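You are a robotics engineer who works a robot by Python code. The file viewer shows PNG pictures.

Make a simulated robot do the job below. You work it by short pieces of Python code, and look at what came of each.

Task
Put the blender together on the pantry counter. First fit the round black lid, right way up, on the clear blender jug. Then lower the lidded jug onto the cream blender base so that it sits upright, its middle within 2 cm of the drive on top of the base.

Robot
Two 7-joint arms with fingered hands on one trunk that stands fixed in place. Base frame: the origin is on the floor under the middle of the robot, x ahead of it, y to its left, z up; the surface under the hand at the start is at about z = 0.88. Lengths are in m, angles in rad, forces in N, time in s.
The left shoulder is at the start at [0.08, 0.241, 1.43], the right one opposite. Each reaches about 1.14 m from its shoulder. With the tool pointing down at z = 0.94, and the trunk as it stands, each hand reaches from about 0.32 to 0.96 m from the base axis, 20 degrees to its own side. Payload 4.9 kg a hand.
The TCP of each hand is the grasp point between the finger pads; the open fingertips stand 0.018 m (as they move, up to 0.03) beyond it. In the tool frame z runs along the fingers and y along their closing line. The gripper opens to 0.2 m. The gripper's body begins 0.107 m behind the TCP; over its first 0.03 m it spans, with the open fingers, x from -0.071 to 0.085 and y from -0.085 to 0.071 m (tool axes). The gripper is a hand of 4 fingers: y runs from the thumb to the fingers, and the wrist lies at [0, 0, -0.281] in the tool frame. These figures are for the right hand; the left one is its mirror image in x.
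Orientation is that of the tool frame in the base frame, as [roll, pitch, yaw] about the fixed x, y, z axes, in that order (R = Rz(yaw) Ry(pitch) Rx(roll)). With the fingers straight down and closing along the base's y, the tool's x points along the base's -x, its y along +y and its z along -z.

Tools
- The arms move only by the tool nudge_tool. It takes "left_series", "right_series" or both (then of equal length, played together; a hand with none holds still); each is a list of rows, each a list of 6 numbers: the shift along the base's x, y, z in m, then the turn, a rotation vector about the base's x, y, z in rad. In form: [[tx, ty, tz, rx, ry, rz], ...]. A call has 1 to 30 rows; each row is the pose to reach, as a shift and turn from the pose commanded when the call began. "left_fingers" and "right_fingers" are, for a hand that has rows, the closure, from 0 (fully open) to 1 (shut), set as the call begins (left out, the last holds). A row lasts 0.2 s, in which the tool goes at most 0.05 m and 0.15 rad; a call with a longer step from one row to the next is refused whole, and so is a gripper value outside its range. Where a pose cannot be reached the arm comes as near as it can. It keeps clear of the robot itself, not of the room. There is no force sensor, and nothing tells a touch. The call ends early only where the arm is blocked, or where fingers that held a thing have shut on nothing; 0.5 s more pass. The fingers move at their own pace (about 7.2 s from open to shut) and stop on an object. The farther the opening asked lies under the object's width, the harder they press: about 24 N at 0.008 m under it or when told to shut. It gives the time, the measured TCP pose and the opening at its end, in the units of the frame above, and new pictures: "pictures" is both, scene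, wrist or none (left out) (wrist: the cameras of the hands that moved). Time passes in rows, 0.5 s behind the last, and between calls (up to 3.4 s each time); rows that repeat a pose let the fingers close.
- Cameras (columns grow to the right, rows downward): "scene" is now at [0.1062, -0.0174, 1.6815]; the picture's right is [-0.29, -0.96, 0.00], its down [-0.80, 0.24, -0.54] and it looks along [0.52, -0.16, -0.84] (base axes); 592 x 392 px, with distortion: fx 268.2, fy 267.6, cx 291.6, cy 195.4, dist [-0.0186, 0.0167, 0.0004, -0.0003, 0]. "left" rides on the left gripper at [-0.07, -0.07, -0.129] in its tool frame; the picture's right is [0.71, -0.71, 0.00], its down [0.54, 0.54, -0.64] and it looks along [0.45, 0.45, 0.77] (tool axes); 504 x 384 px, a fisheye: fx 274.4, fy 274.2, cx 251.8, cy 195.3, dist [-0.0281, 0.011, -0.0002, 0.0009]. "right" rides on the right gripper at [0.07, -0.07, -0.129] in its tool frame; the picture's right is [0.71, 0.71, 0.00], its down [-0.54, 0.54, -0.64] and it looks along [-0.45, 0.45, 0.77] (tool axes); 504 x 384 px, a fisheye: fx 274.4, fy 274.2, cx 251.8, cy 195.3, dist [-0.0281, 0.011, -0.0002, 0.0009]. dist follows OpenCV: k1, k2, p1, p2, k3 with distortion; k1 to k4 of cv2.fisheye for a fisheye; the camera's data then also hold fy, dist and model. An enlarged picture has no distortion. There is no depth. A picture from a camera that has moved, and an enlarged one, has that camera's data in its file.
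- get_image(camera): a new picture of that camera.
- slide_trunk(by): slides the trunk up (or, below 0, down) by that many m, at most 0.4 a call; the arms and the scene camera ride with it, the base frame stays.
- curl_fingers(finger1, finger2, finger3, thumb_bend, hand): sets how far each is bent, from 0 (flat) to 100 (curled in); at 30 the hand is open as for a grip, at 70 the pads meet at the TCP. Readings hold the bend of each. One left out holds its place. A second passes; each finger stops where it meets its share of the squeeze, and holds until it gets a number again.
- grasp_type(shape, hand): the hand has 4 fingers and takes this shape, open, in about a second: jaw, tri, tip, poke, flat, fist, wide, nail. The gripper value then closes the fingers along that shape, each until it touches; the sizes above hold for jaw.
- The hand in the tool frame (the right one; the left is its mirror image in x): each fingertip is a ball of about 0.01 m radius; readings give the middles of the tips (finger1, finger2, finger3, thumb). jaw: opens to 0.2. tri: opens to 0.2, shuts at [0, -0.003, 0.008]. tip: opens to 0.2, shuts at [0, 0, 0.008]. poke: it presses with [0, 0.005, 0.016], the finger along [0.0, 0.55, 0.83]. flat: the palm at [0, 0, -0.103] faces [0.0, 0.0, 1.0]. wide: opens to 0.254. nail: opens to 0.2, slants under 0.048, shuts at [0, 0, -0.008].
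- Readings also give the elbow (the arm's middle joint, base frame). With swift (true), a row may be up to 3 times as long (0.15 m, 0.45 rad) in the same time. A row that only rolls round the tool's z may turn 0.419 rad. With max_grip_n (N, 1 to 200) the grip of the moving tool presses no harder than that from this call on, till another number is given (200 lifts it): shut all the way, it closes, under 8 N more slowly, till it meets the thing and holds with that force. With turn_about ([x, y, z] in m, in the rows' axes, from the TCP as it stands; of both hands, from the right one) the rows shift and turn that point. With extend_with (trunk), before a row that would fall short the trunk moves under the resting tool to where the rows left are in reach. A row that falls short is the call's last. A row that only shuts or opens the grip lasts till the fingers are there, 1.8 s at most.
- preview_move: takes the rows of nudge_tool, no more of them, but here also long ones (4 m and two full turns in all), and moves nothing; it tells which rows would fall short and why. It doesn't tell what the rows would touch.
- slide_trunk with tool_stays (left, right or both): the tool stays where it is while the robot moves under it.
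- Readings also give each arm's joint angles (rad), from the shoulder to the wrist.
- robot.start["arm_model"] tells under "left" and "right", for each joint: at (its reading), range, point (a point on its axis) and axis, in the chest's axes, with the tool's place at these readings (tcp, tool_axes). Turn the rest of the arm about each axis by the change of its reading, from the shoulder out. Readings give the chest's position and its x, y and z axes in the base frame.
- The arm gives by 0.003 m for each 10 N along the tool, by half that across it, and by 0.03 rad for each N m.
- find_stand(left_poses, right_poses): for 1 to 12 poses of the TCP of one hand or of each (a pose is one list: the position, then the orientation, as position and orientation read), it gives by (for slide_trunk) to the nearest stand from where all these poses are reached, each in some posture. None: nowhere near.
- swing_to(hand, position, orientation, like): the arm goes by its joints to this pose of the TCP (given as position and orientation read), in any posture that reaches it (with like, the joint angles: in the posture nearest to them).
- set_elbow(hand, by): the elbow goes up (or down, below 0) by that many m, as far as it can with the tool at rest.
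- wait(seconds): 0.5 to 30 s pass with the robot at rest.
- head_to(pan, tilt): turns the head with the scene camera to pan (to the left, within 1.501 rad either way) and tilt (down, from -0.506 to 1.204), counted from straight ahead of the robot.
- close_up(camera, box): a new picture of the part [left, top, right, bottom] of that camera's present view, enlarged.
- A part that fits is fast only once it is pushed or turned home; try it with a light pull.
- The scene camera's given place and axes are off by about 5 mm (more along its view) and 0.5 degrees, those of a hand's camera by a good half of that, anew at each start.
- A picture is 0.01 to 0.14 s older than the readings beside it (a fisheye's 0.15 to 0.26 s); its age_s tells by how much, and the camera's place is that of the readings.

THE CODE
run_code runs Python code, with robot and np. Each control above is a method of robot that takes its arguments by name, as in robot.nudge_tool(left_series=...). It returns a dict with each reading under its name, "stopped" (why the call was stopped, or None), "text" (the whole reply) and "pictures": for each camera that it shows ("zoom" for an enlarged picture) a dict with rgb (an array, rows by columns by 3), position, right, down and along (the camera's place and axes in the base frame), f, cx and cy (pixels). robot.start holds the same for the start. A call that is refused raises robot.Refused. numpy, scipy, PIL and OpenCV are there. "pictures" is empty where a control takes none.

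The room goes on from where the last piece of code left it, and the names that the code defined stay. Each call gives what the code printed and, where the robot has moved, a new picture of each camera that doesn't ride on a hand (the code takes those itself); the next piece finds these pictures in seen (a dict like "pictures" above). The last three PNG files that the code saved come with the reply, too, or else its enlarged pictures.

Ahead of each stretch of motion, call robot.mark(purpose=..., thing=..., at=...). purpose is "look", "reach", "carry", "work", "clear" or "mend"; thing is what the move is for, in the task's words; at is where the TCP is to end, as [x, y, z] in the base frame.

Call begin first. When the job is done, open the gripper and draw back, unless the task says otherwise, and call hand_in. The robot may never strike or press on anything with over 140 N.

Request:
begin()

```text
The code runs in /workdir/runs/start0.
t: 0.0
left_position: [0.5617, 0.1764, 1.3227]
left_orientation: [-3.142, -0.001, -3.14]
left_grip_width: 0.2001
left_shape: jaw
left_bend: [30.0, 30.0, 30.0, 30.0]
left_fingertips: [[-0.1099, -0.0003, 0.0078], [-0.0006, 0.1105, 0.0079], [0.1099, 0.0, 0.0086], [-0.0005, -0.1099, 0.0083]]
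left_joint angles: [0.909, 1.939, -1.388, 2.072, -1.164, 1.548, -0.379]
left_elbow: [0.3669, 0.5424, 1.5997]
right_position: [0.5521, -0.2015, 1.3169]
right_orientation: [-3.14, 0.0, 3.141]
right_grip_width: 0.2002
right_shape: jaw
right_bend: [30.0, 30.0, 30.0, 30.0]
right_fingertips: [[0.1085, 0.0003, 0.0084], [-0.0001, 0.1094, 0.0084], [-0.1088, 0.0003, 0.008], [0.0, -0.1106, 0.0088]]
right_joint angles: [-1.117, 1.81, 1.309, 2.112, 1.232, 1.663, 0.529]
right_elbow: [0.3084, 0.1295, 1.5466]
trunk travel left (down, up): [-0.448, 0.392]
chest position: [0.0065, 0.0014, 1.4299]
chest axes: [[1.0, -0.0002, -0.0041], [0.0002, 1.0, -0.0019], [0.0041, 0.0019, 1.0]]
head pan, tilt: [-0.29, 0.991]
at 0 s; pictures: scene
```

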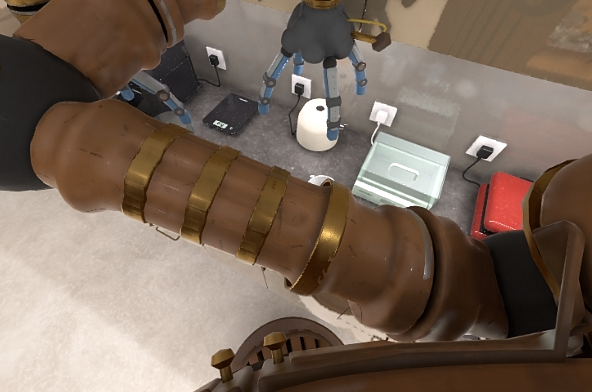

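```python
from PIL import Image
import json
print(robot.start.keys())
print(robot.start['arm_model'])
def save(p,name,s=2):
    im=Image.fromarray(p['rgb']); im=im.resize((im.width*s,im.height*s),Image.LANCZOS); im.save(name)
P={}
for c in ['left','right','scene']:
    r=robot.get_image(camera=c)
    p=r['pictures'][c]; P[c]=p
    print(c,{k:v for k,v in p.items() if k!='rgb'})
    save(p,c+'.png')
```

```text
dict_keys(['stopped', 'text', 't', 'left_position', 'left_orientation', 'left_grip_width', 'left_shape', 'left_bend', 'left_fingertips', 'left_joint angles', 'left_elbow', 'right_position', 'right_orientation', 'right_grip_width', 'right_shape', 'right_bend', 'right_fingertips', 'right_joint angles', 'right_elbow', 'trunk travel left (down, up)', 'chest position', 'chest axes', 'head pan, tilt', 'pictures', 'arm_model'])
{'left': {'at': [0.90914, 1.93924, -1.38684, 2.07118, -1.16483, 1.54758, -0.37943], 'range': [[-1.8675, 1.8675], [-1.15192, 2.16421], [-2.56563, 2.56563], [0.03491, 2.56563], [-2.86234, 2.86234], [-2.00713, 2.00713], [-3.00197, 3.00197]], 'point': [[0.0736, 0.238, 0.1112], [0.0741, 0.2382, 0.0009], [0.1508, 0.3369, 0.0497], [0.3601, 0.5399, 0.1708], [0.4444, 0.4309, 0.1844], [0.5483, 0.1703, 0.1778], [0.5488, 0.1705, 0.1078]], 'axis': [[-0.0041, -0.0019, 1.0], [0.789, -0.6144, 0.0021], [-0.5717, -0.7354, -0.3639], [0.3657, 0.1687, -0.9153], [-0.3702, 0.9287, 0.0233], [0.9289, 0.3701, 0.0078], [-0.0073, -0.0029, 1.0]], 'slides': [False, False, False, False, False, False, False], 'tcp': [0.5503, 0.1711, -0.1029], 'tool_axes': [[-1.0, 0.0003, -0.0073], [0.0002, 1.0, 0.0029], [0.0073, 0.0029, -1.0]]}, 'right': {'at': [-1.11736, 1.81043, 1.3083, 2.11237, 1.23273, 1.66347, 0.52849], 'range': [[-1.8675, 1.8675], [-1.15192, 2.16421], [-2.56563, 2.56563],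 [0.03491, 2.56563], [-2.86234, 2.86234], [-2.00713, 2.00713], [-3.00197, 3.00197]], 'point': [[0.0736, -0.2438, 0.1103], [0.0741, -0.2436, 0.0], [0.131, -0.1265, 0.0323], [0.2987, 0.1269, 0.1182], [0.3979, 0.034, 0.1446], [0.5386, -0.2075, 0.171], [0.5391, -0.2073, 0.101]], 'axis': [[0.0041, 0.0019, -1.0], [0.8989, -0.4381, 0.0029], [0.4246, 0.8728, 0.2408], [0.3375, 0.0942, -0.9366], [0.5011, -0.8603, 0.0941], [0.8637, 0.5039, 0.0078], [0.0075, 0.0025, -1.0]], 'slides': [False, False, False, False, False, False, False], 'tcp': [0.5407, -0.2068, -0.1097], 'tool_axes': [[-1.0, 0.0004, -0.0075], [0.0003, 1.0, 0.0025], [0.0075, 0.0025, -1.0]]}}
left {'position': array([0.6321, 0.1059, 1.4506]), 'right': array([-0.7082, -0.706 ,  0.0019]), 'down': array([-0.5406,  0.5441,  0.6417]), 'along': array([-0.4541,  0.4535, -0.767 ]), 'f': 274.4, 'cx': 251.8, 'cy': 195.3, 'fy': 274.2, 'dist': array([-0.0281,  0.011 , -0.0002,  0.0009]), 'model': 'fisheye', 'age_s': 0.246}
right {'position': array([ 0.4805, -0.272 ,  1.4457]), 'right': array([-0.7073,  0.7069,  0.0012]), 'down': array([0.5421, 0.5414, 0.6427]), 'along': array([ 0.4537,  0.4553, -0.766 ]), 'f': 274.4, 'cx': 251.8, 'cy': 195.3, 'fy': 274.2, 'dist': array([-0.0281,  0.011 , -0.0002,  0.0009]), 'model': 'fisheye', 'age_s': 0.234}
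scene {'position': array([ 0.1062, -0.0174,  1.6815]), 'right': array([-0.2852, -0.9585,  0.003 ]), 'down': array([-0.8042,  0.2376, -0.5449]), 'along': array([ 0.5215, -0.1578, -0.8385]), 'f': 268.2, 'cx': 291.6, 'cy': 195.4, 'fy': 267.6, 'dist': array([-0.0186,  0.0167,  0.0004, -0.0003,  0.    ]), 'model': 'radial', 'age_s': 0.077}
at 0 s; pictures: left.png, right.png, scene.png
```

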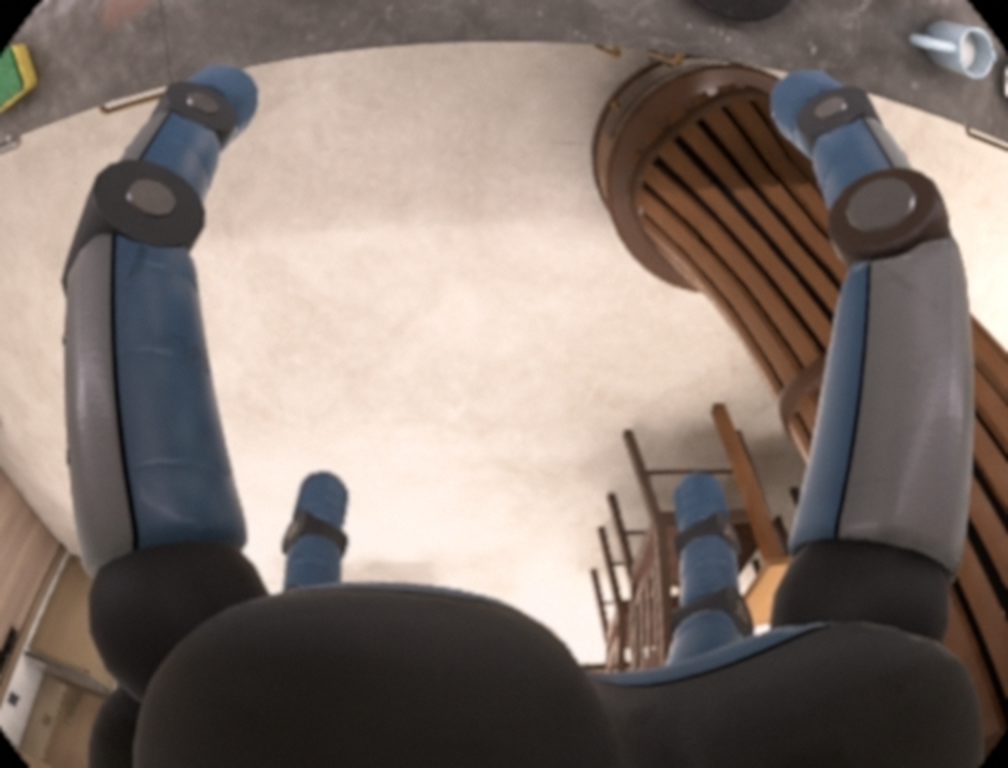

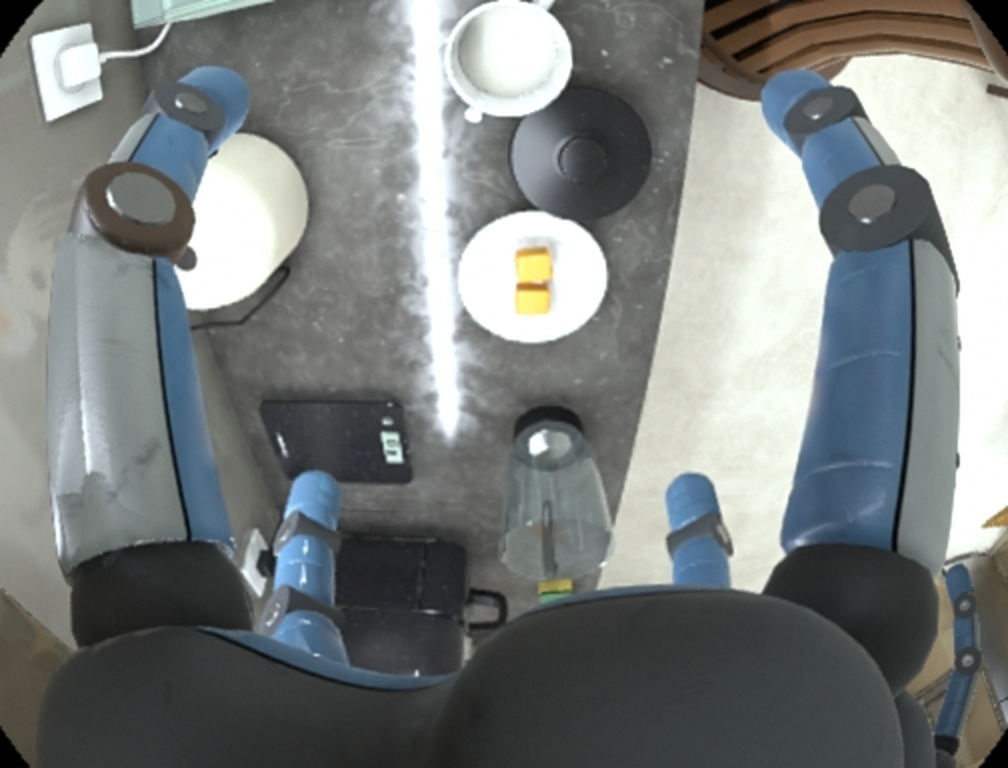

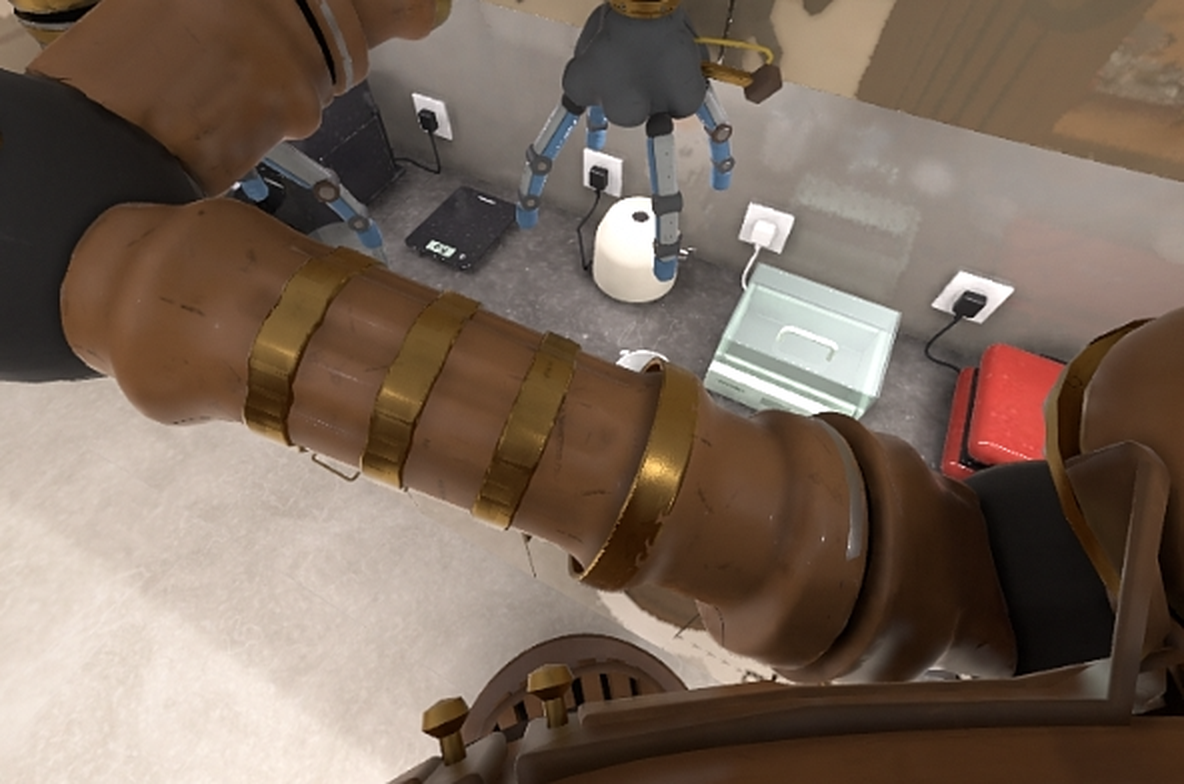

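```python
import cv2
Z={}
def zoom(cam,box,name):
    r=robot.close_up(camera=cam,box=box)
    p=r['pictures']['zoom']; Z[name]=p
    Image.fromarray(p['rgb']).save(name+'.png')
    print(name,p['rgb'].shape,{k:v for k,v in p.items() if k!='rgb'})
    return p
zoom('right',[210,0,340,130],'z_lid')
zoom('right',[220,190,340,310],'z_jug')
zoom('scene',[280,80,360,160],'z_base')
```

```text
z_lid (504, 504, 3) {'position': array([ 0.4805, -0.272 ,  1.4457]), 'right': array([-0.7073,  0.7069,  0.0012]), 'down': array([0.5421, 0.5414, 0.6427]), 'along': array([ 0.4537,  0.4553, -0.766 ]), 'f': 742.2, 'cx': 167.6, 'cy': 684.8, 'age_s': 0.234}
z_jug (504, 504, 3) {'position': array([ 0.4805, -0.272 ,  1.4457]), 'right': array([-0.7073,  0.7069,  0.0012]), 'down': array([0.5421, 0.5414, 0.6427]), 'along': array([ 0.4537,  0.4553, -0.766 ]), 'f': 1036.2, 'cx': 130.9, 'cy': 20.8, 'age_s': 0.234}
z_base (393, 592, 3) {'position': array([ 0.1062, -0.0174,  1.6815]), 'right': array([-0.2852, -0.9585,  0.003 ]), 'down': array([-0.8042,  0.2376, -0.5449]), 'along': array([ 0.5215, -0.1578, -0.8385]), 'f': 1304.6, 'cx': 157.0, 'cy': 565.1, 'age_s': 0.077}
at 0 s; pictures: z_lid.png, z_jug.png, z_base.png
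```

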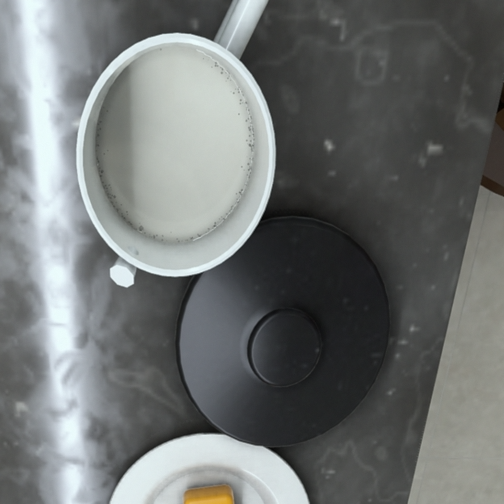

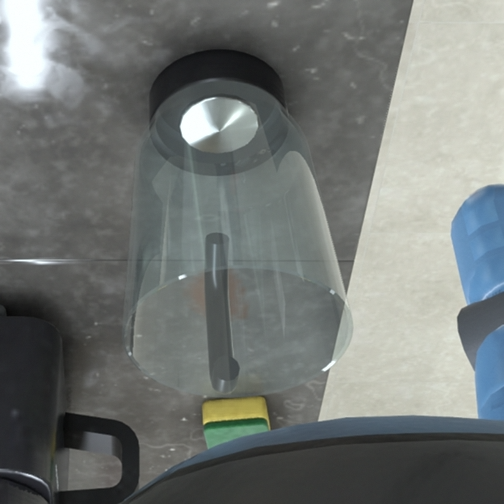

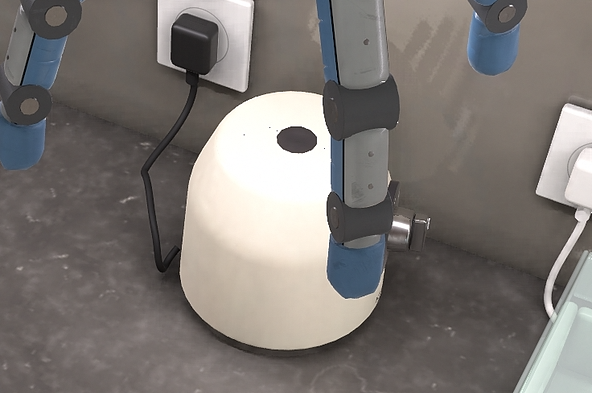

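```python
from scipy.spatial.transform import Rotation as Rot
def ray(p,u,v):
    f=p['f']; fy=p.get('fy',f)
    K=np.array([[f,0,p['cx']],[0,fy,p['cy']],[0,0,1.]])
    pt=np.array([[[u,v]]],float)
    m=p.get('model')
    if m=='fisheye':
        xd=(u-p['cx'])/f; yd=(v-p['cy'])/fy; td=np.hypot(xd,yd); k=p['dist']; t=td
        for _ in range(20):
            t=td/(1+k[0]*t**2+k[1]*t**4+k[2]*t**6+k[3]*t**8)
        d=np.array([xd/max(td,1e-9)*np.sin(t),yd/max(td,1e-9)*np.sin(t),np.cos(t)])
    elif m=='radial':
        x,y=cv2.undistortPoints(pt,K,np.array(p['dist']))[0,0]; d=np.array([x,y,1])
    else:
        d=np.array([(u-p['cx'])/f,(v-p['cy'])/fy,1])
    w=d[0]*np.array(p['right'])+d[1]*np.array(p['down'])+d[2]*np.array(p['along'])
    return np.array(p['position']),w/np.linalg.norm(w)
def onz(p,u,v,z):
    o,d=ray(p,u,v); return o+d*(z-o[2])/d[2]
def proj(p,X):
    X=np.atleast_2d(X)-np.array(p['position'])
    c=np.stack([X@np.array(p['right']),X@np.array(p['down']),X@np.array(p['along'])],1)
    f=p['f']; fy=p.get('fy',f); m=p.get('model')
    if m=='fisheye':
        r=np.hypot(c[:,0],c[:,1]); t=np.arctan2(r,c[:,2]); k=p['dist']
        td=t*(1+k[0]*t**2+k[1]*t**4+k[2]*t**6+k[3]*t**8)
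        x=c[:,0]/r*td; y=c[:,1]/r*td
    else:
        x=c[:,0]/c[:,2]; y=c[:,1]/c[:,2]
        if m=='radial':
            k1,k2,p1,p2,k3=p['dist']; r2=x*x+y*y; g=1+k1*r2+k2*r2**2+k3*r2**3
            x,y=x*g+2*p1*x*y+p2*(r2+2*x*x), y*g+p1*(r2+2*y*y)+2*p2*x*y
    return np.stack([f*x+p['cx'],fy*y+p['cy']],1)
def tri(rays):
    A=np.zeros((3,3)); b=np.zeros(3)
    for o,d in rays:
        M=np.eye(3)-np.outer(d,d); A+=M; b+=M@o
    X=np.linalg.solve(A,b)
    return X,[np.linalg.norm((np.eye(3)-np.outer(d,d))@(X-o)) for o,d in rays]
np.set_printoptions(precision=4,suppress=True)
print('drive',tri([ray(Z['z_base'],296,140),ray(P['right'],185/2,258/2)]))
for n,uv in dict(l=(177,340),r=(390,325),t=(290,216),b=(275,447),knob=(286,348)).items(): print('lid',n,onz(Z['z_lid'],*uv,0.90))
for n,uv in dict(l=(149,100),r=(286,100),t=(217,50)).items(): print('jugfoot',n,onz(Z['z_jug'],*uv,0.88))
for z in (1.05,1.08,1.1,1.12):
  print(z,[onz(Z['z_jug'],*uv,z) for uv in [(126,340),(353,325),(238,268),(238,396)]])
# top-down orthophoto
def ortho(p,z,x0,x1,y0,y1,s=1000):
    xs=np.arange(x1,x0,-1/s); ys=np.arange(y1,y0,-1/s)
    X,Y=np.meshgrid(xs,ys,indexing='ij')
    uv=proj(p,np.stack([X.ravel(),Y.ravel(),np.full(X.size,z)],1)).astype(np.float32).reshape(X.shape+(2,))
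    im=cv2.remap(p['rgb'],uv[...,0],uv[...,1],cv2.INTER_CUBIC)
    for x in np.arange(np.ceil(x0*10)/10,x1,0.1):
        r=int((x1-x)*s); cv2.line(im,(0,r),(im.shape[1],r),(255,0,0),1); cv2.putText(im,'x%.1f'%x,(2,r-2),0,0.4,(255,255,0),1)
    for y in np.arange(np.ceil(y0*10)/10,y1,0.1):
        c=int((y1-y)*s); cv2.line(im,(c,0),(c,im.shape[0]),(255,0,0),1); cv2.putText(im,'y%.1f'%y,(c+2,12),0,0.4,(255,255,0),1)
    return im
Image.fromarray(ortho(P['right'],0.88,0.2,1.3,-0.7,0.5,800)).save('o_right.png')
Image.fromarray(ortho(P['scene'],0.88,0.2,1.3,-0.7,0.5,800)).save('o_scene.png')
Image.fromarray(ortho(P['left'],0.88,0.0,1.3,-0.7,0.7,700)).save('o_left.png')
```

```text
drive (array([ 0.8102, -0.3407,  1.0555]), [np.float64(0.008587769906375648), np.float64(0.008587769906375631)])
lid l [ 0.5794 -0.1629  0.9   ]
lid r [ 0.4698 -0.067   0.9   ]
lid t [ 0.478  -0.1649  0.9   ]
lid b [ 0.5803 -0.0563  0.9   ]
lid knob [ 0.5295 -0.1056  0.9   ]
jugfoot l [0.8615 0.1297 0.88  ]
jugfoot r [0.7878 0.2036 0.88  ]
jugfoot t [0.7908 0.1284 0.88  ]
1.05 [array([0.9152, 0.159 , 1.05  ]), array([0.7968, 0.2531, 1.05  ]), array([0.8099, 0.1528, 1.05  ]), array([0.9087, 0.2656, 1.05  ])]
1.08 [array([0.8823, 0.1263, 1.08  ]), array([0.7728, 0.2133, 1.08  ]), array([0.7849, 0.1205, 1.08  ]), array([0.8762, 0.2249, 1.08  ])]
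1.1 [array([0.8603, 0.1046, 1.1   ]), array([0.7568, 0.1867, 1.1   ]), array([0.7683, 0.0991, 1.1   ]), array([0.8546, 0.1977, 1.1   ])]
1.12 [array([0.8383, 0.0828, 1.12  ]), array([0.7408, 0.1602, 1.12  ]), array([0.7516, 0.0776, 1.12  ]), array([0.8329, 0.1705, 1.12  ])]
at 0 s; pictures: o_right.png, o_scene.png, o_left.png
```

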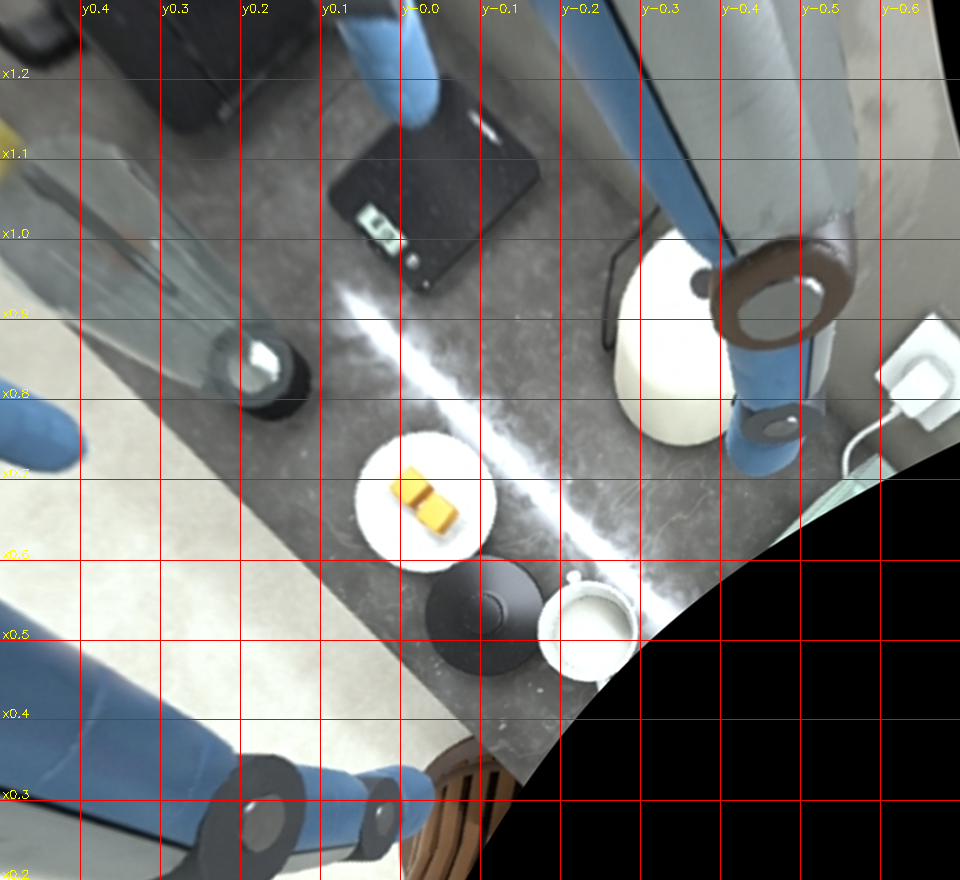

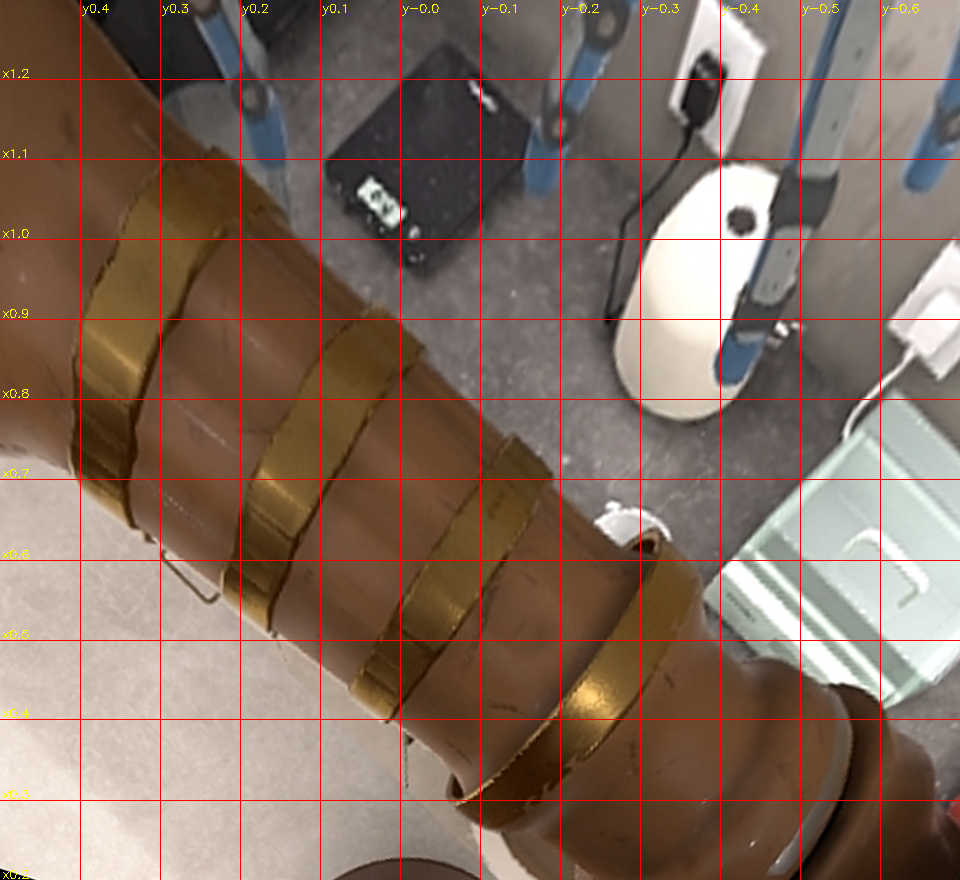

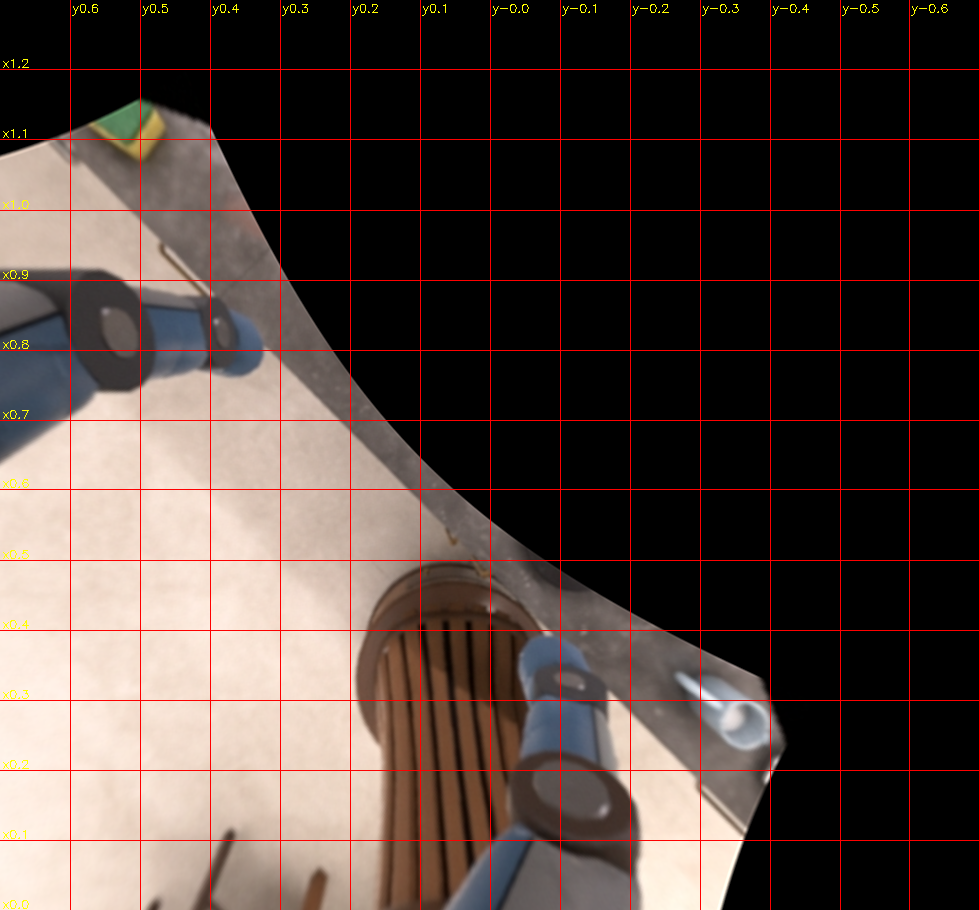

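```python
def cu(cam,box): return robot.close_up(camera=cam,box=[int(b) for b in box])['pictures']['zoom']
def tiles(cam,x0,y0,x1,y1,w,h,ov=0.1):
    T=[]
    nx=max(1,int(np.ceil((x1-x0-w)/(w*(1-ov))))+1); ny=max(1,int(np.ceil((y1-y0-h)/(h*(1-ov))))+1)
    for y in np.linspace(y0,y1-h,ny):
        for x in np.linspace(x0,x1-w,nx):
            T.append(cu(cam,[x,y,x+w,y+h]))
    return T
import time
t0=time.time()
V={}
V['r0']=dict(full=P['right'],tiles=tiles('right',60,0,360,300,84,84),pose=(np.array(robot.start['right_position']),np.array(robot.start['right_orientation'])))
V['s0']=dict(full=P['scene'],tiles=tiles('scene',130,40,490,230,100,66))
print(time.time()-t0,len(V['r0']['tiles']),len(V['s0']['tiles']))
def look(view,target,f,w,h,up=None):
    "virtual pinhole camera aimed at target, drawn from the tiles"
    p=view['full']; o=np.array(p['position']); a=np.array(target)-o; a/=np.linalg.norm(a)
    d=np.array(p['down']) if up is None else -np.array(up,float)
    d=d-a*(a@d); d/=np.linalg.norm(d); r=np.cross(d,a)
    q=dict(position=o,right=r,down=d,along=a,f=f,cx=(w-1)/2,cy=(h-1)/2)
    U,Vv=np.meshgrid(np.arange(w),np.arange(h))
    X=o+((U.ravel()-q['cx'])/f)[:,None]*r+((Vv.ravel()-q['cy'])/f)[:,None]*d+a
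    q['rgb']=sample(view,X,(h,w)); return q
def sample(view,X,shape):
    p=view['full']
    uv=proj(p,X).astype(np.float32).reshape(shape+(2,))
    im=cv2.remap(p['rgb'],uv[...,0],uv[...,1],cv2.INTER_CUBIC)
    best=np.zeros(shape)
    for t in view['tiles']:
        uv=proj(t,X).astype(np.float32).reshape(shape+(2,)); H,W=t['rgb'].shape[:2]
        m=np.minimum(np.minimum(uv[...,0],W-1-uv[...,0]),np.minimum(uv[...,1],H-1-uv[...,1]))
        m[(((X-t['position'])@t['along'])<=0).reshape(shape)]=-1
        k=m>best
        if k.any():
            im[k]=cv2.remap(t['rgb'],uv[...,0],uv[...,1],cv2.INTER_LINEAR)[k]; best[k]=m[k]
    return im
def sv(q,name): Image.fromarray(q['rgb'] if isinstance(q,dict) else q).save(name+'.png')
Q={}
Q['jug_r0']=look(V['r0'],[0.82,0.16,1.0],2200,800,900,up=[0,0,1]); sv(Q['jug_r0'],'a')
Q['lid_r0']=look(V['r0'],[0.53,-0.13,0.9],1600,900,900); sv(Q['lid_r0'],'b')
Q['jug_s0']=look(V['s0'],[0.82,0.1,1.08],2000,900,700,up=[0,0,1]); sv(Q['jug_s0'],'c')
```

```text
28.51060438156128 16 16
at 0 s; pictures: a.png, b.png, c.png
```

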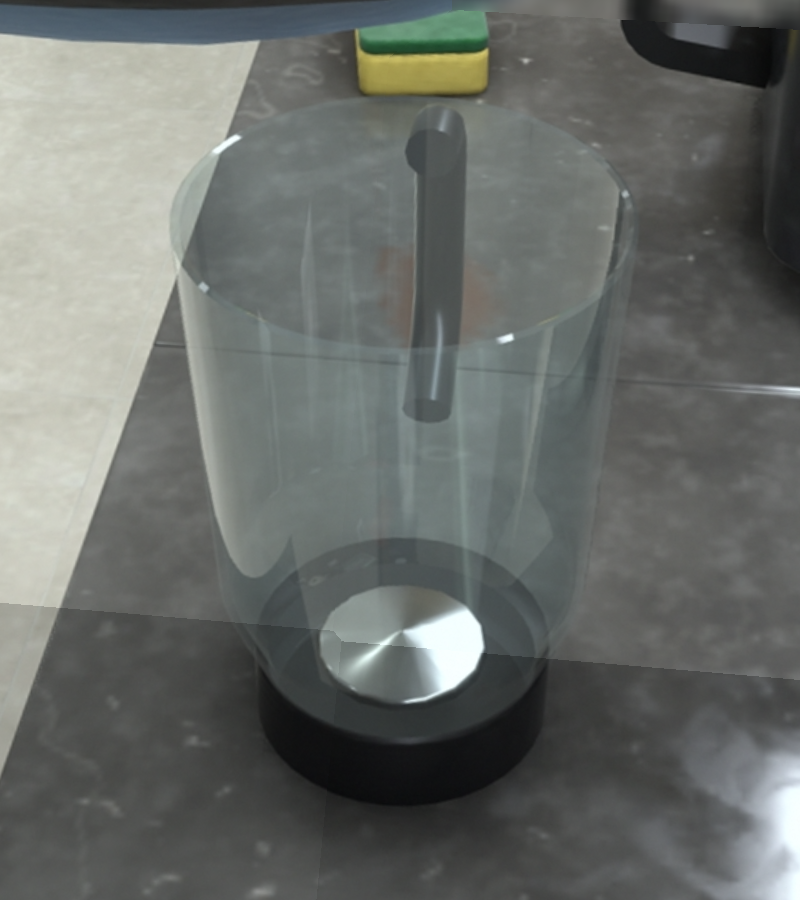

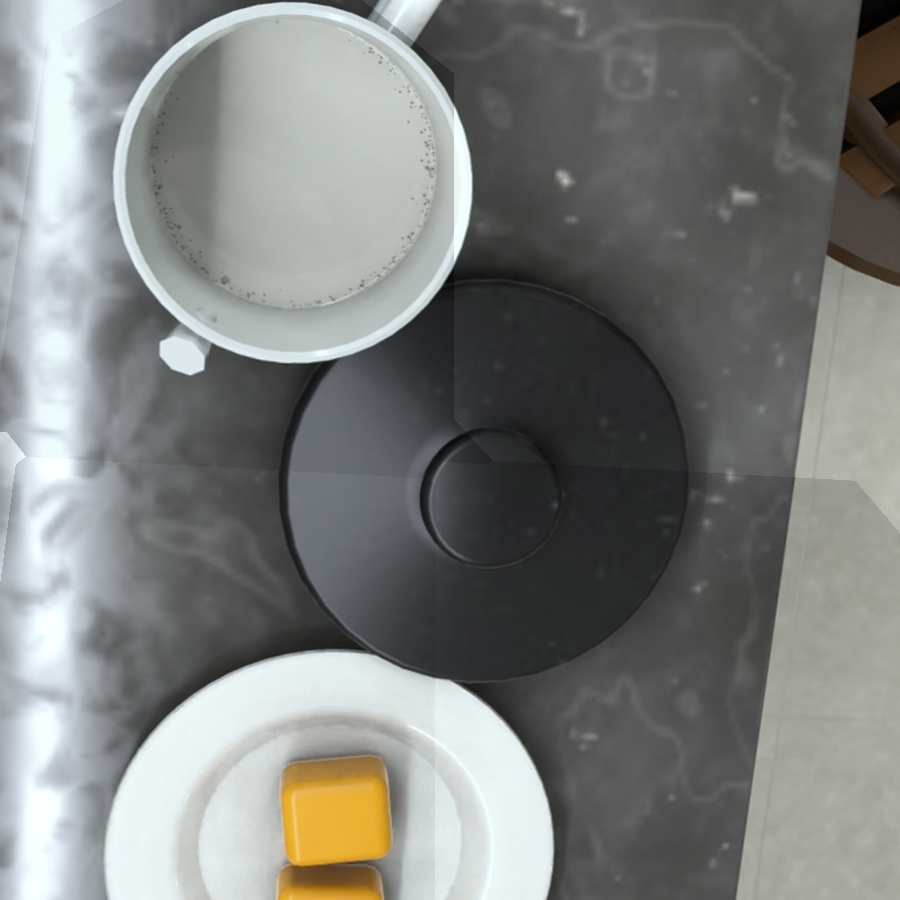

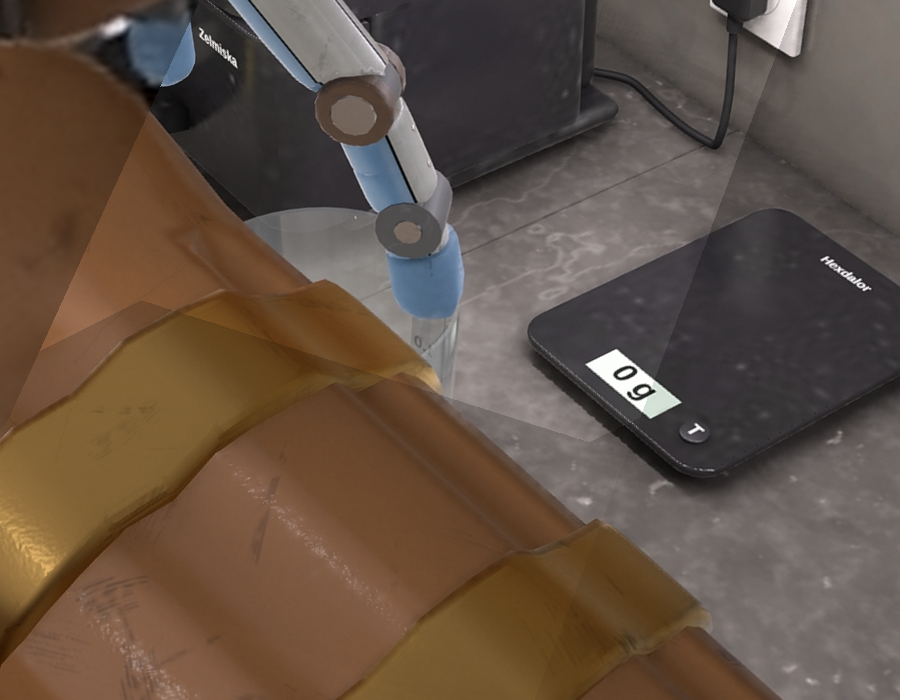

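```python
from scipy.optimize import least_squares
def circfit(q,pts,z):
    X=np.array([onz(q,u,v,z) for u,v in pts])[:,:2]
    r=least_squares(lambda a:np.linalg.norm(X-a[:2],axis=1)-a[2],[*X.mean(0),0.05])
    return r.x,np.abs(r.fun).max().round(4)
q=Q['jug_r0']
bot=[(260,712),(275,755),(320,790),(400,804),(480,790),(530,750),(545,712)]
col=[(258,640),(290,705),(400,744),(510,706),(549,640),(400,538),(300,568),(500,564)]
rim=[(170,215),(185,270),(280,330),(400,350),(505,340),(610,275),(637,215),(620,176),(540,120),(400,97),(240,133),(213,151)]
print('bot',circfit(q,bot,0.88))
for z in (0.90,0.91,0.92): print('col',z,circfit(q,col,z))
for z in (1.07,1.08,1.09): print('rim',z,circfit(q,rim,z))
q=Q['lid_r0']
lid=[(279,485),(310,585),(400,665),(480,682),(600,645),(670,565),(690,480),(660,372),(580,300),(490,279),(310,370)]
knob=[(422,497),(491,567),(562,497),(491,428),(442,546),(541,546)]
for z in (0.89,0.90,0.91): print('lid',z,circfit(q,lid,z))
for z in (0.91,0.92,0.93): print('knob',z,circfit(q,knob,z))
pit=[(113,180),(293,363),(472,185),(293,2)]
for z in (0.98,1.0,1.03): print('pitcher',z,circfit(q,pit,z))
def Rm(o): return Rot.from_euler('xyz',o)
S=robot.start
def row(S,h,pos,R=None):
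    p0=np.array(S[h+'_position']); R0=Rm(S[h+'_orientation'])
    return list(np.array(pos)-p0)+list((R*R0.inv()).as_rotvec() if R is not None else np.zeros(3))
Rdown=Rm([np.pi,0,np.pi])
print(robot.find_stand(right_poses=[[0.53,-0.11,0.92,np.pi,0,np.pi],[0.828,0.168,1.10,np.pi,0,np.pi],[0.828,0.168,1.17,np.pi,0,np.pi]])['text'])
print(robot.preview_move(right_series=[row(S,'right',[0.53,-0.11,1.1]),row(S,'right',[0.53,-0.11,0.92])])['text'])
```

```text
bot (array([0.8247, 0.1649, 0.0515]), np.float64(0.001))
col 0.9 (array([0.8322, 0.1737, 0.052 ]), np.float64(0.001))
col 0.91 (array([0.8257, 0.1655, 0.0511]), np.float64(0.001))
col 0.92 (array([0.8193, 0.1574, 0.0501]), np.float64(0.001))
rim 1.07 (array([0.8401, 0.1837, 0.0723]), np.float64(0.0015))
rim 1.08 (array([0.8305, 0.1715, 0.0704]), np.float64(0.0014))
rim 1.09 (array([0.8209, 0.1594, 0.0685]), np.float64(0.0014))
lid 0.89 (array([ 0.5296, -0.1077,  0.0756]), np.float64(0.0017))
lid 0.9 (array([ 0.5287, -0.1106,  0.0742]), np.float64(0.0016))
lid 0.91 (array([ 0.5278, -0.1136,  0.0728]), np.float64(0.0016))
knob 0.91 (array([ 0.5291, -0.109 ,  0.025 ]), np.float64(0.0004))
knob 0.92 (array([ 0.5282, -0.1121,  0.0246]), np.float64(0.0004))
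knob 0.93 (array([ 0.5273, -0.1151,  0.0241]), np.float64(0.0004))
pitcher 0.98 (array([ 0.5059, -0.2398,  0.0513]), np.float64(0.0))
pitcher 1.0 (array([ 0.5048, -0.2412,  0.0491]), np.float64(0.0))
pitcher 1.03 (array([ 0.5032, -0.2433,  0.0458]), np.float64(0.0))
by: None
every row is in reach
right fingertips at the last pose, as now bent (base frame): [[0.419, -0.112, 0.912], [0.528, -0.003, 0.912], [0.637, -0.112, 0.912], [0.528, -0.222, 0.912]]
at 0 s; pictures: scene
```

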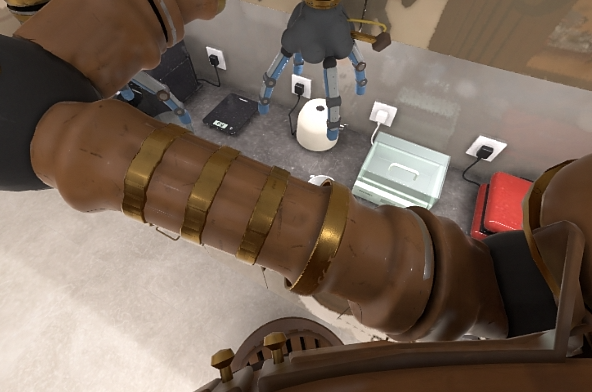

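```python
AM=robot.start['arm_model']
def chest(S): return np.array(S['chest position']),np.array(S['chest axes']).T
def fk(h,q,S=robot.start,pts=False):
    m=AM[h]; R=np.eye(3); t=np.zeros(3); J=[]
    for i in range(7):
        p=np.array(m['point'][i]); a=np.array(m['axis'][i]); a=a/np.linalg.norm(a)
        J.append(R@p+t)
        Ri=Rot.from_rotvec(a*(q[i]-m['at'][i])).as_matrix()
        t=R@(p-Ri@p)+t; R=R@Ri
    c,C=chest(S)
    pos=c+C@(R@np.array(m['tcp'])+t); Ro=C@R@np.array(m['tool_axes']).T
    return (pos,Ro,np.array([c+C@j for j in J])) if pts else (pos,Ro)
for h in ('left','right'):
    print(h,fk(h,S[h+'_joint angles'],pts=True))
for pos in ([0.825,0.165,1.11],[0.825,0.165,1.15],[0.815,0.16,1.13],[0.80,0.15,1.13]):
    print(pos,robot.find_stand(right_poses=[pos+[np.pi,0,np.pi]])['text'])
print(robot.preview_move(right_series=[row(S,'right',[0.825,0.165,1.13])],left_series=[row(S,'left',[0.5,0.55,1.1])])['text'])
print(robot.find_stand(left_poses=[[0.53,-0.11,0.92,np.pi,0,np.pi],[0.828,0.168,1.10,np.pi,0,np.pi],[0.828,0.168,1.17,np.pi,0,np.pi]])['text'])
```

```text
left (array([0.5557, 0.1723, 1.3238]), array([[-1.    ,  0.0004,  0.0011],
       [ 0.0005,  1.    ,  0.0019],
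       [-0.0011,  0.0019, -1.    ]]), array([[0.0806, 0.2396, 1.5403],
       [0.0807, 0.2396, 1.43  ],
       [0.1576, 0.3384, 1.4783],
       [0.3675, 0.5416, 1.5981],
       [0.4518, 0.4325, 1.6113],
       [0.5555, 0.1718, 1.6045],
       [0.5555, 0.172 , 1.5345]]))
right (array([ 0.5466, -0.206 ,  1.318 ]), array([[-1.    ,  0.0009,  0.0022],
       [ 0.001 ,  1.    , -0.0004],
       [-0.0022, -0.0004, -1.    ]]), array([[ 0.0805, -0.2422,  1.5404],
       [ 0.0806, -0.2422,  1.4301],
       [ 0.1377, -0.1251,  1.4618],
       [ 0.3059,  0.1284,  1.5464],
       [ 0.4052,  0.0356,  1.5725],
       [ 0.546 , -0.2059,  1.5988],
       [ 0.5461, -0.2059,  1.5288]]))
[0.825, 0.165, 1.11] by: None
[0.825, 0.165, 1.15] by: None
[0.815, 0.16, 1.13] by: None
[0.8, 0.15, 1.13] by: 0.0
every row is in reach
left fingertips at the last pose, as now bent (base frame): [[0.608, 0.548, 1.092], [0.498, 0.658, 1.092], [0.388, 0.548, 1.092], [0.498, 0.438, 1.092]]
right fingertips at the last pose, as now bent (base frame): [[0.714, 0.163, 1.122], [0.823, 0.272, 1.122], [0.932, 0.163, 1.122], [0.823, 0.053, 1.122]]
by: 0.0
at 0 s; pictures: scene
```

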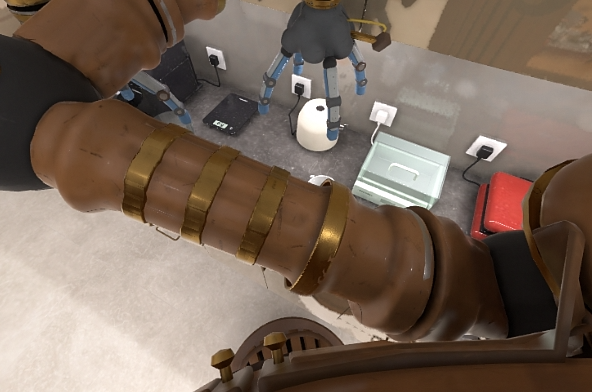

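```python
robot.mark(purpose="look",thing="blender base and the space above it",at=list(robot.start['right_position']))
S=robot.head_to(pan=-0.2,tilt=0.65)
print(S['text'])
save(S['pictures']['scene'],'scene.png')
```

```text
t: 1.2
left_position: [0.5616, 0.1761, 1.3228]
left_orientation: [-3.14, -0.001, -3.14]
left_grip_width: 0.2001
left_shape: jaw
left_bend: [30.0, 30.0, 30.0, 30.0]
left_fingertips: [[-0.1099, -0.0003, 0.0078], [-0.0006, 0.1105, 0.0079], [0.1099, 0.0, 0.0086], [-0.0005, -0.1099, 0.0083]]
left_joint angles: [0.908, 1.939, -1.388, 2.07, -1.164, 1.548, -0.38]
left_elbow: [0.3669, 0.5424, 1.5997]
right_position: [0.5519, -0.202, 1.3165]
right_orientation: [-3.14, -0.002, 3.141]
right_grip_width: 0.2002
right_shape: jaw
right_bend: [30.0, 30.0, 30.0, 30.0]
right_fingertips: [[0.1085, 0.0003, 0.0084], [-0.0001, 0.1094, 0.0084], [-0.1088, 0.0003, 0.008], [0.0, -0.1106, 0.0088]]
right_joint angles: [-1.117, 1.81, 1.309, 2.112, 1.232, 1.663, 0.531]
right_elbow: [0.3084, 0.1295, 1.5466]
trunk travel left (down, up): [-0.448, 0.392]
chest position: [0.0065, 0.0014, 1.4299]
chest axes: [[1.0, 0.0, -0.0042], [0.0, 1.0, -0.0019], [0.0042, 0.0019, 1.0]]
head pan, tilt: [-0.202, 0.649]
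at 1 s; pictures: scene, scene.png
```

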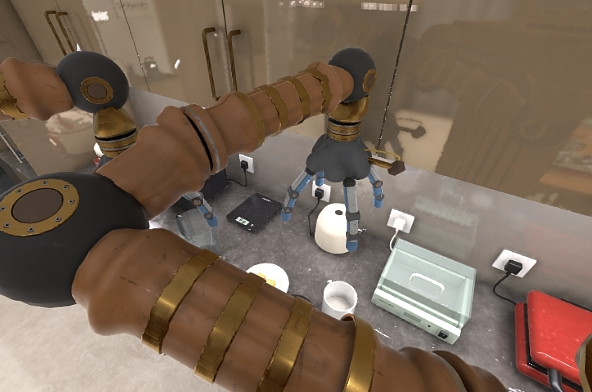

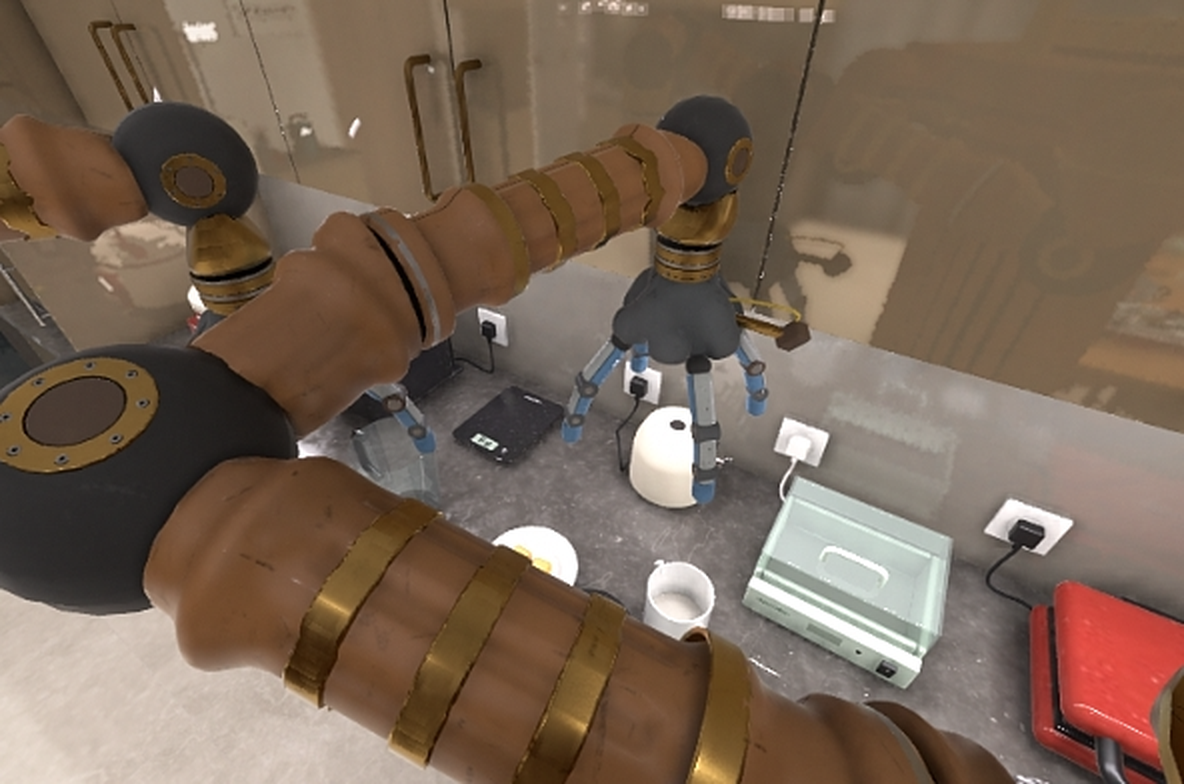

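```python
ps=S['pictures']['scene']; print({k:v for k,v in ps.items() if k!='rgb'})
V['s1']=dict(full=ps,tiles=tiles('scene',160,100,480,340,100,66))
# cabinet bottom edge direction
for z in (1.35,1.4,1.45):
    a=onz(ps,262/2,173/2,z); b=onz(ps,1180/2,430/2,z); d=a-b; d/=np.linalg.norm(d); n=np.array([d[1],-d[0],0])
    print(z,a,b,np.degrees(np.arctan2(d[1],d[0])),'offset',n@a)
X,e=tri([ray(ps,835/2,265/2),(np.array(P['right']['position']),n)])
print('mirror',X,e,'plane',n@(X+P['right']['position'])/2,'hand',n@S['right_position'],'base',n@[0.82,-0.34,0],'jug',n@[0.825,0.165,0])
Q['mid_s1']=look(V['s1'],[0.62,-0.15,0.9],1800,1000,800,up=[0,0,1]); sv(Q['mid_s1'],'a')
Q['base_s1']=look(V['s1'],[0.9,-0.25,0.98],1800,1100,700,up=[0,0,1]); sv(Q['base_s1'],'b')
Q['base_r0']=look(V['r0'],[0.88,-0.28,0.98],900,1100,700,up=[0,0,1]); sv(Q['base_r0'],'c')
```

```text
{'position': array([ 0.1249, -0.0148,  1.7093]), 'right': array([-0.2012, -0.9795,  0.0027]), 'down': array([-0.5959,  0.1203, -0.794 ]), 'along': array([ 0.7774, -0.1614, -0.6079]), 'f': 268.2, 'cx': 291.6, 'cy': 195.4, 'fy': 267.6, 'dist': array([-0.0186,  0.0167,  0.0004, -0.0003,  0.    ]), 'model': 'radial', 'age_s': 0.071}
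1.35 [1.5672 0.4634 1.35  ] [ 0.4018 -0.6876  1.35  ] 44.644608829687876 offset 0.7715870137563561
1.4 [1.3665 0.3969 1.4   ] [ 0.3633 -0.594   1.4   ] 44.64460882968787 offset 0.6778924698337281
1.45 [1.1658 0.3303 1.45  ] [ 0.3248 -0.5004  1.45  ] 44.64460882968787 offset 0.5841979259111
mirror [ 0.6356 -0.4238  1.4468] [np.float64(0.0038758758091066896), np.float64(0.003875875809106918)] plane 0.6396848212603209 hand 0.5315428944559039 base 0.8181228188488529 jug 0.4623393819576932
at 1 s; pictures: a.png, b.png, c.png
```

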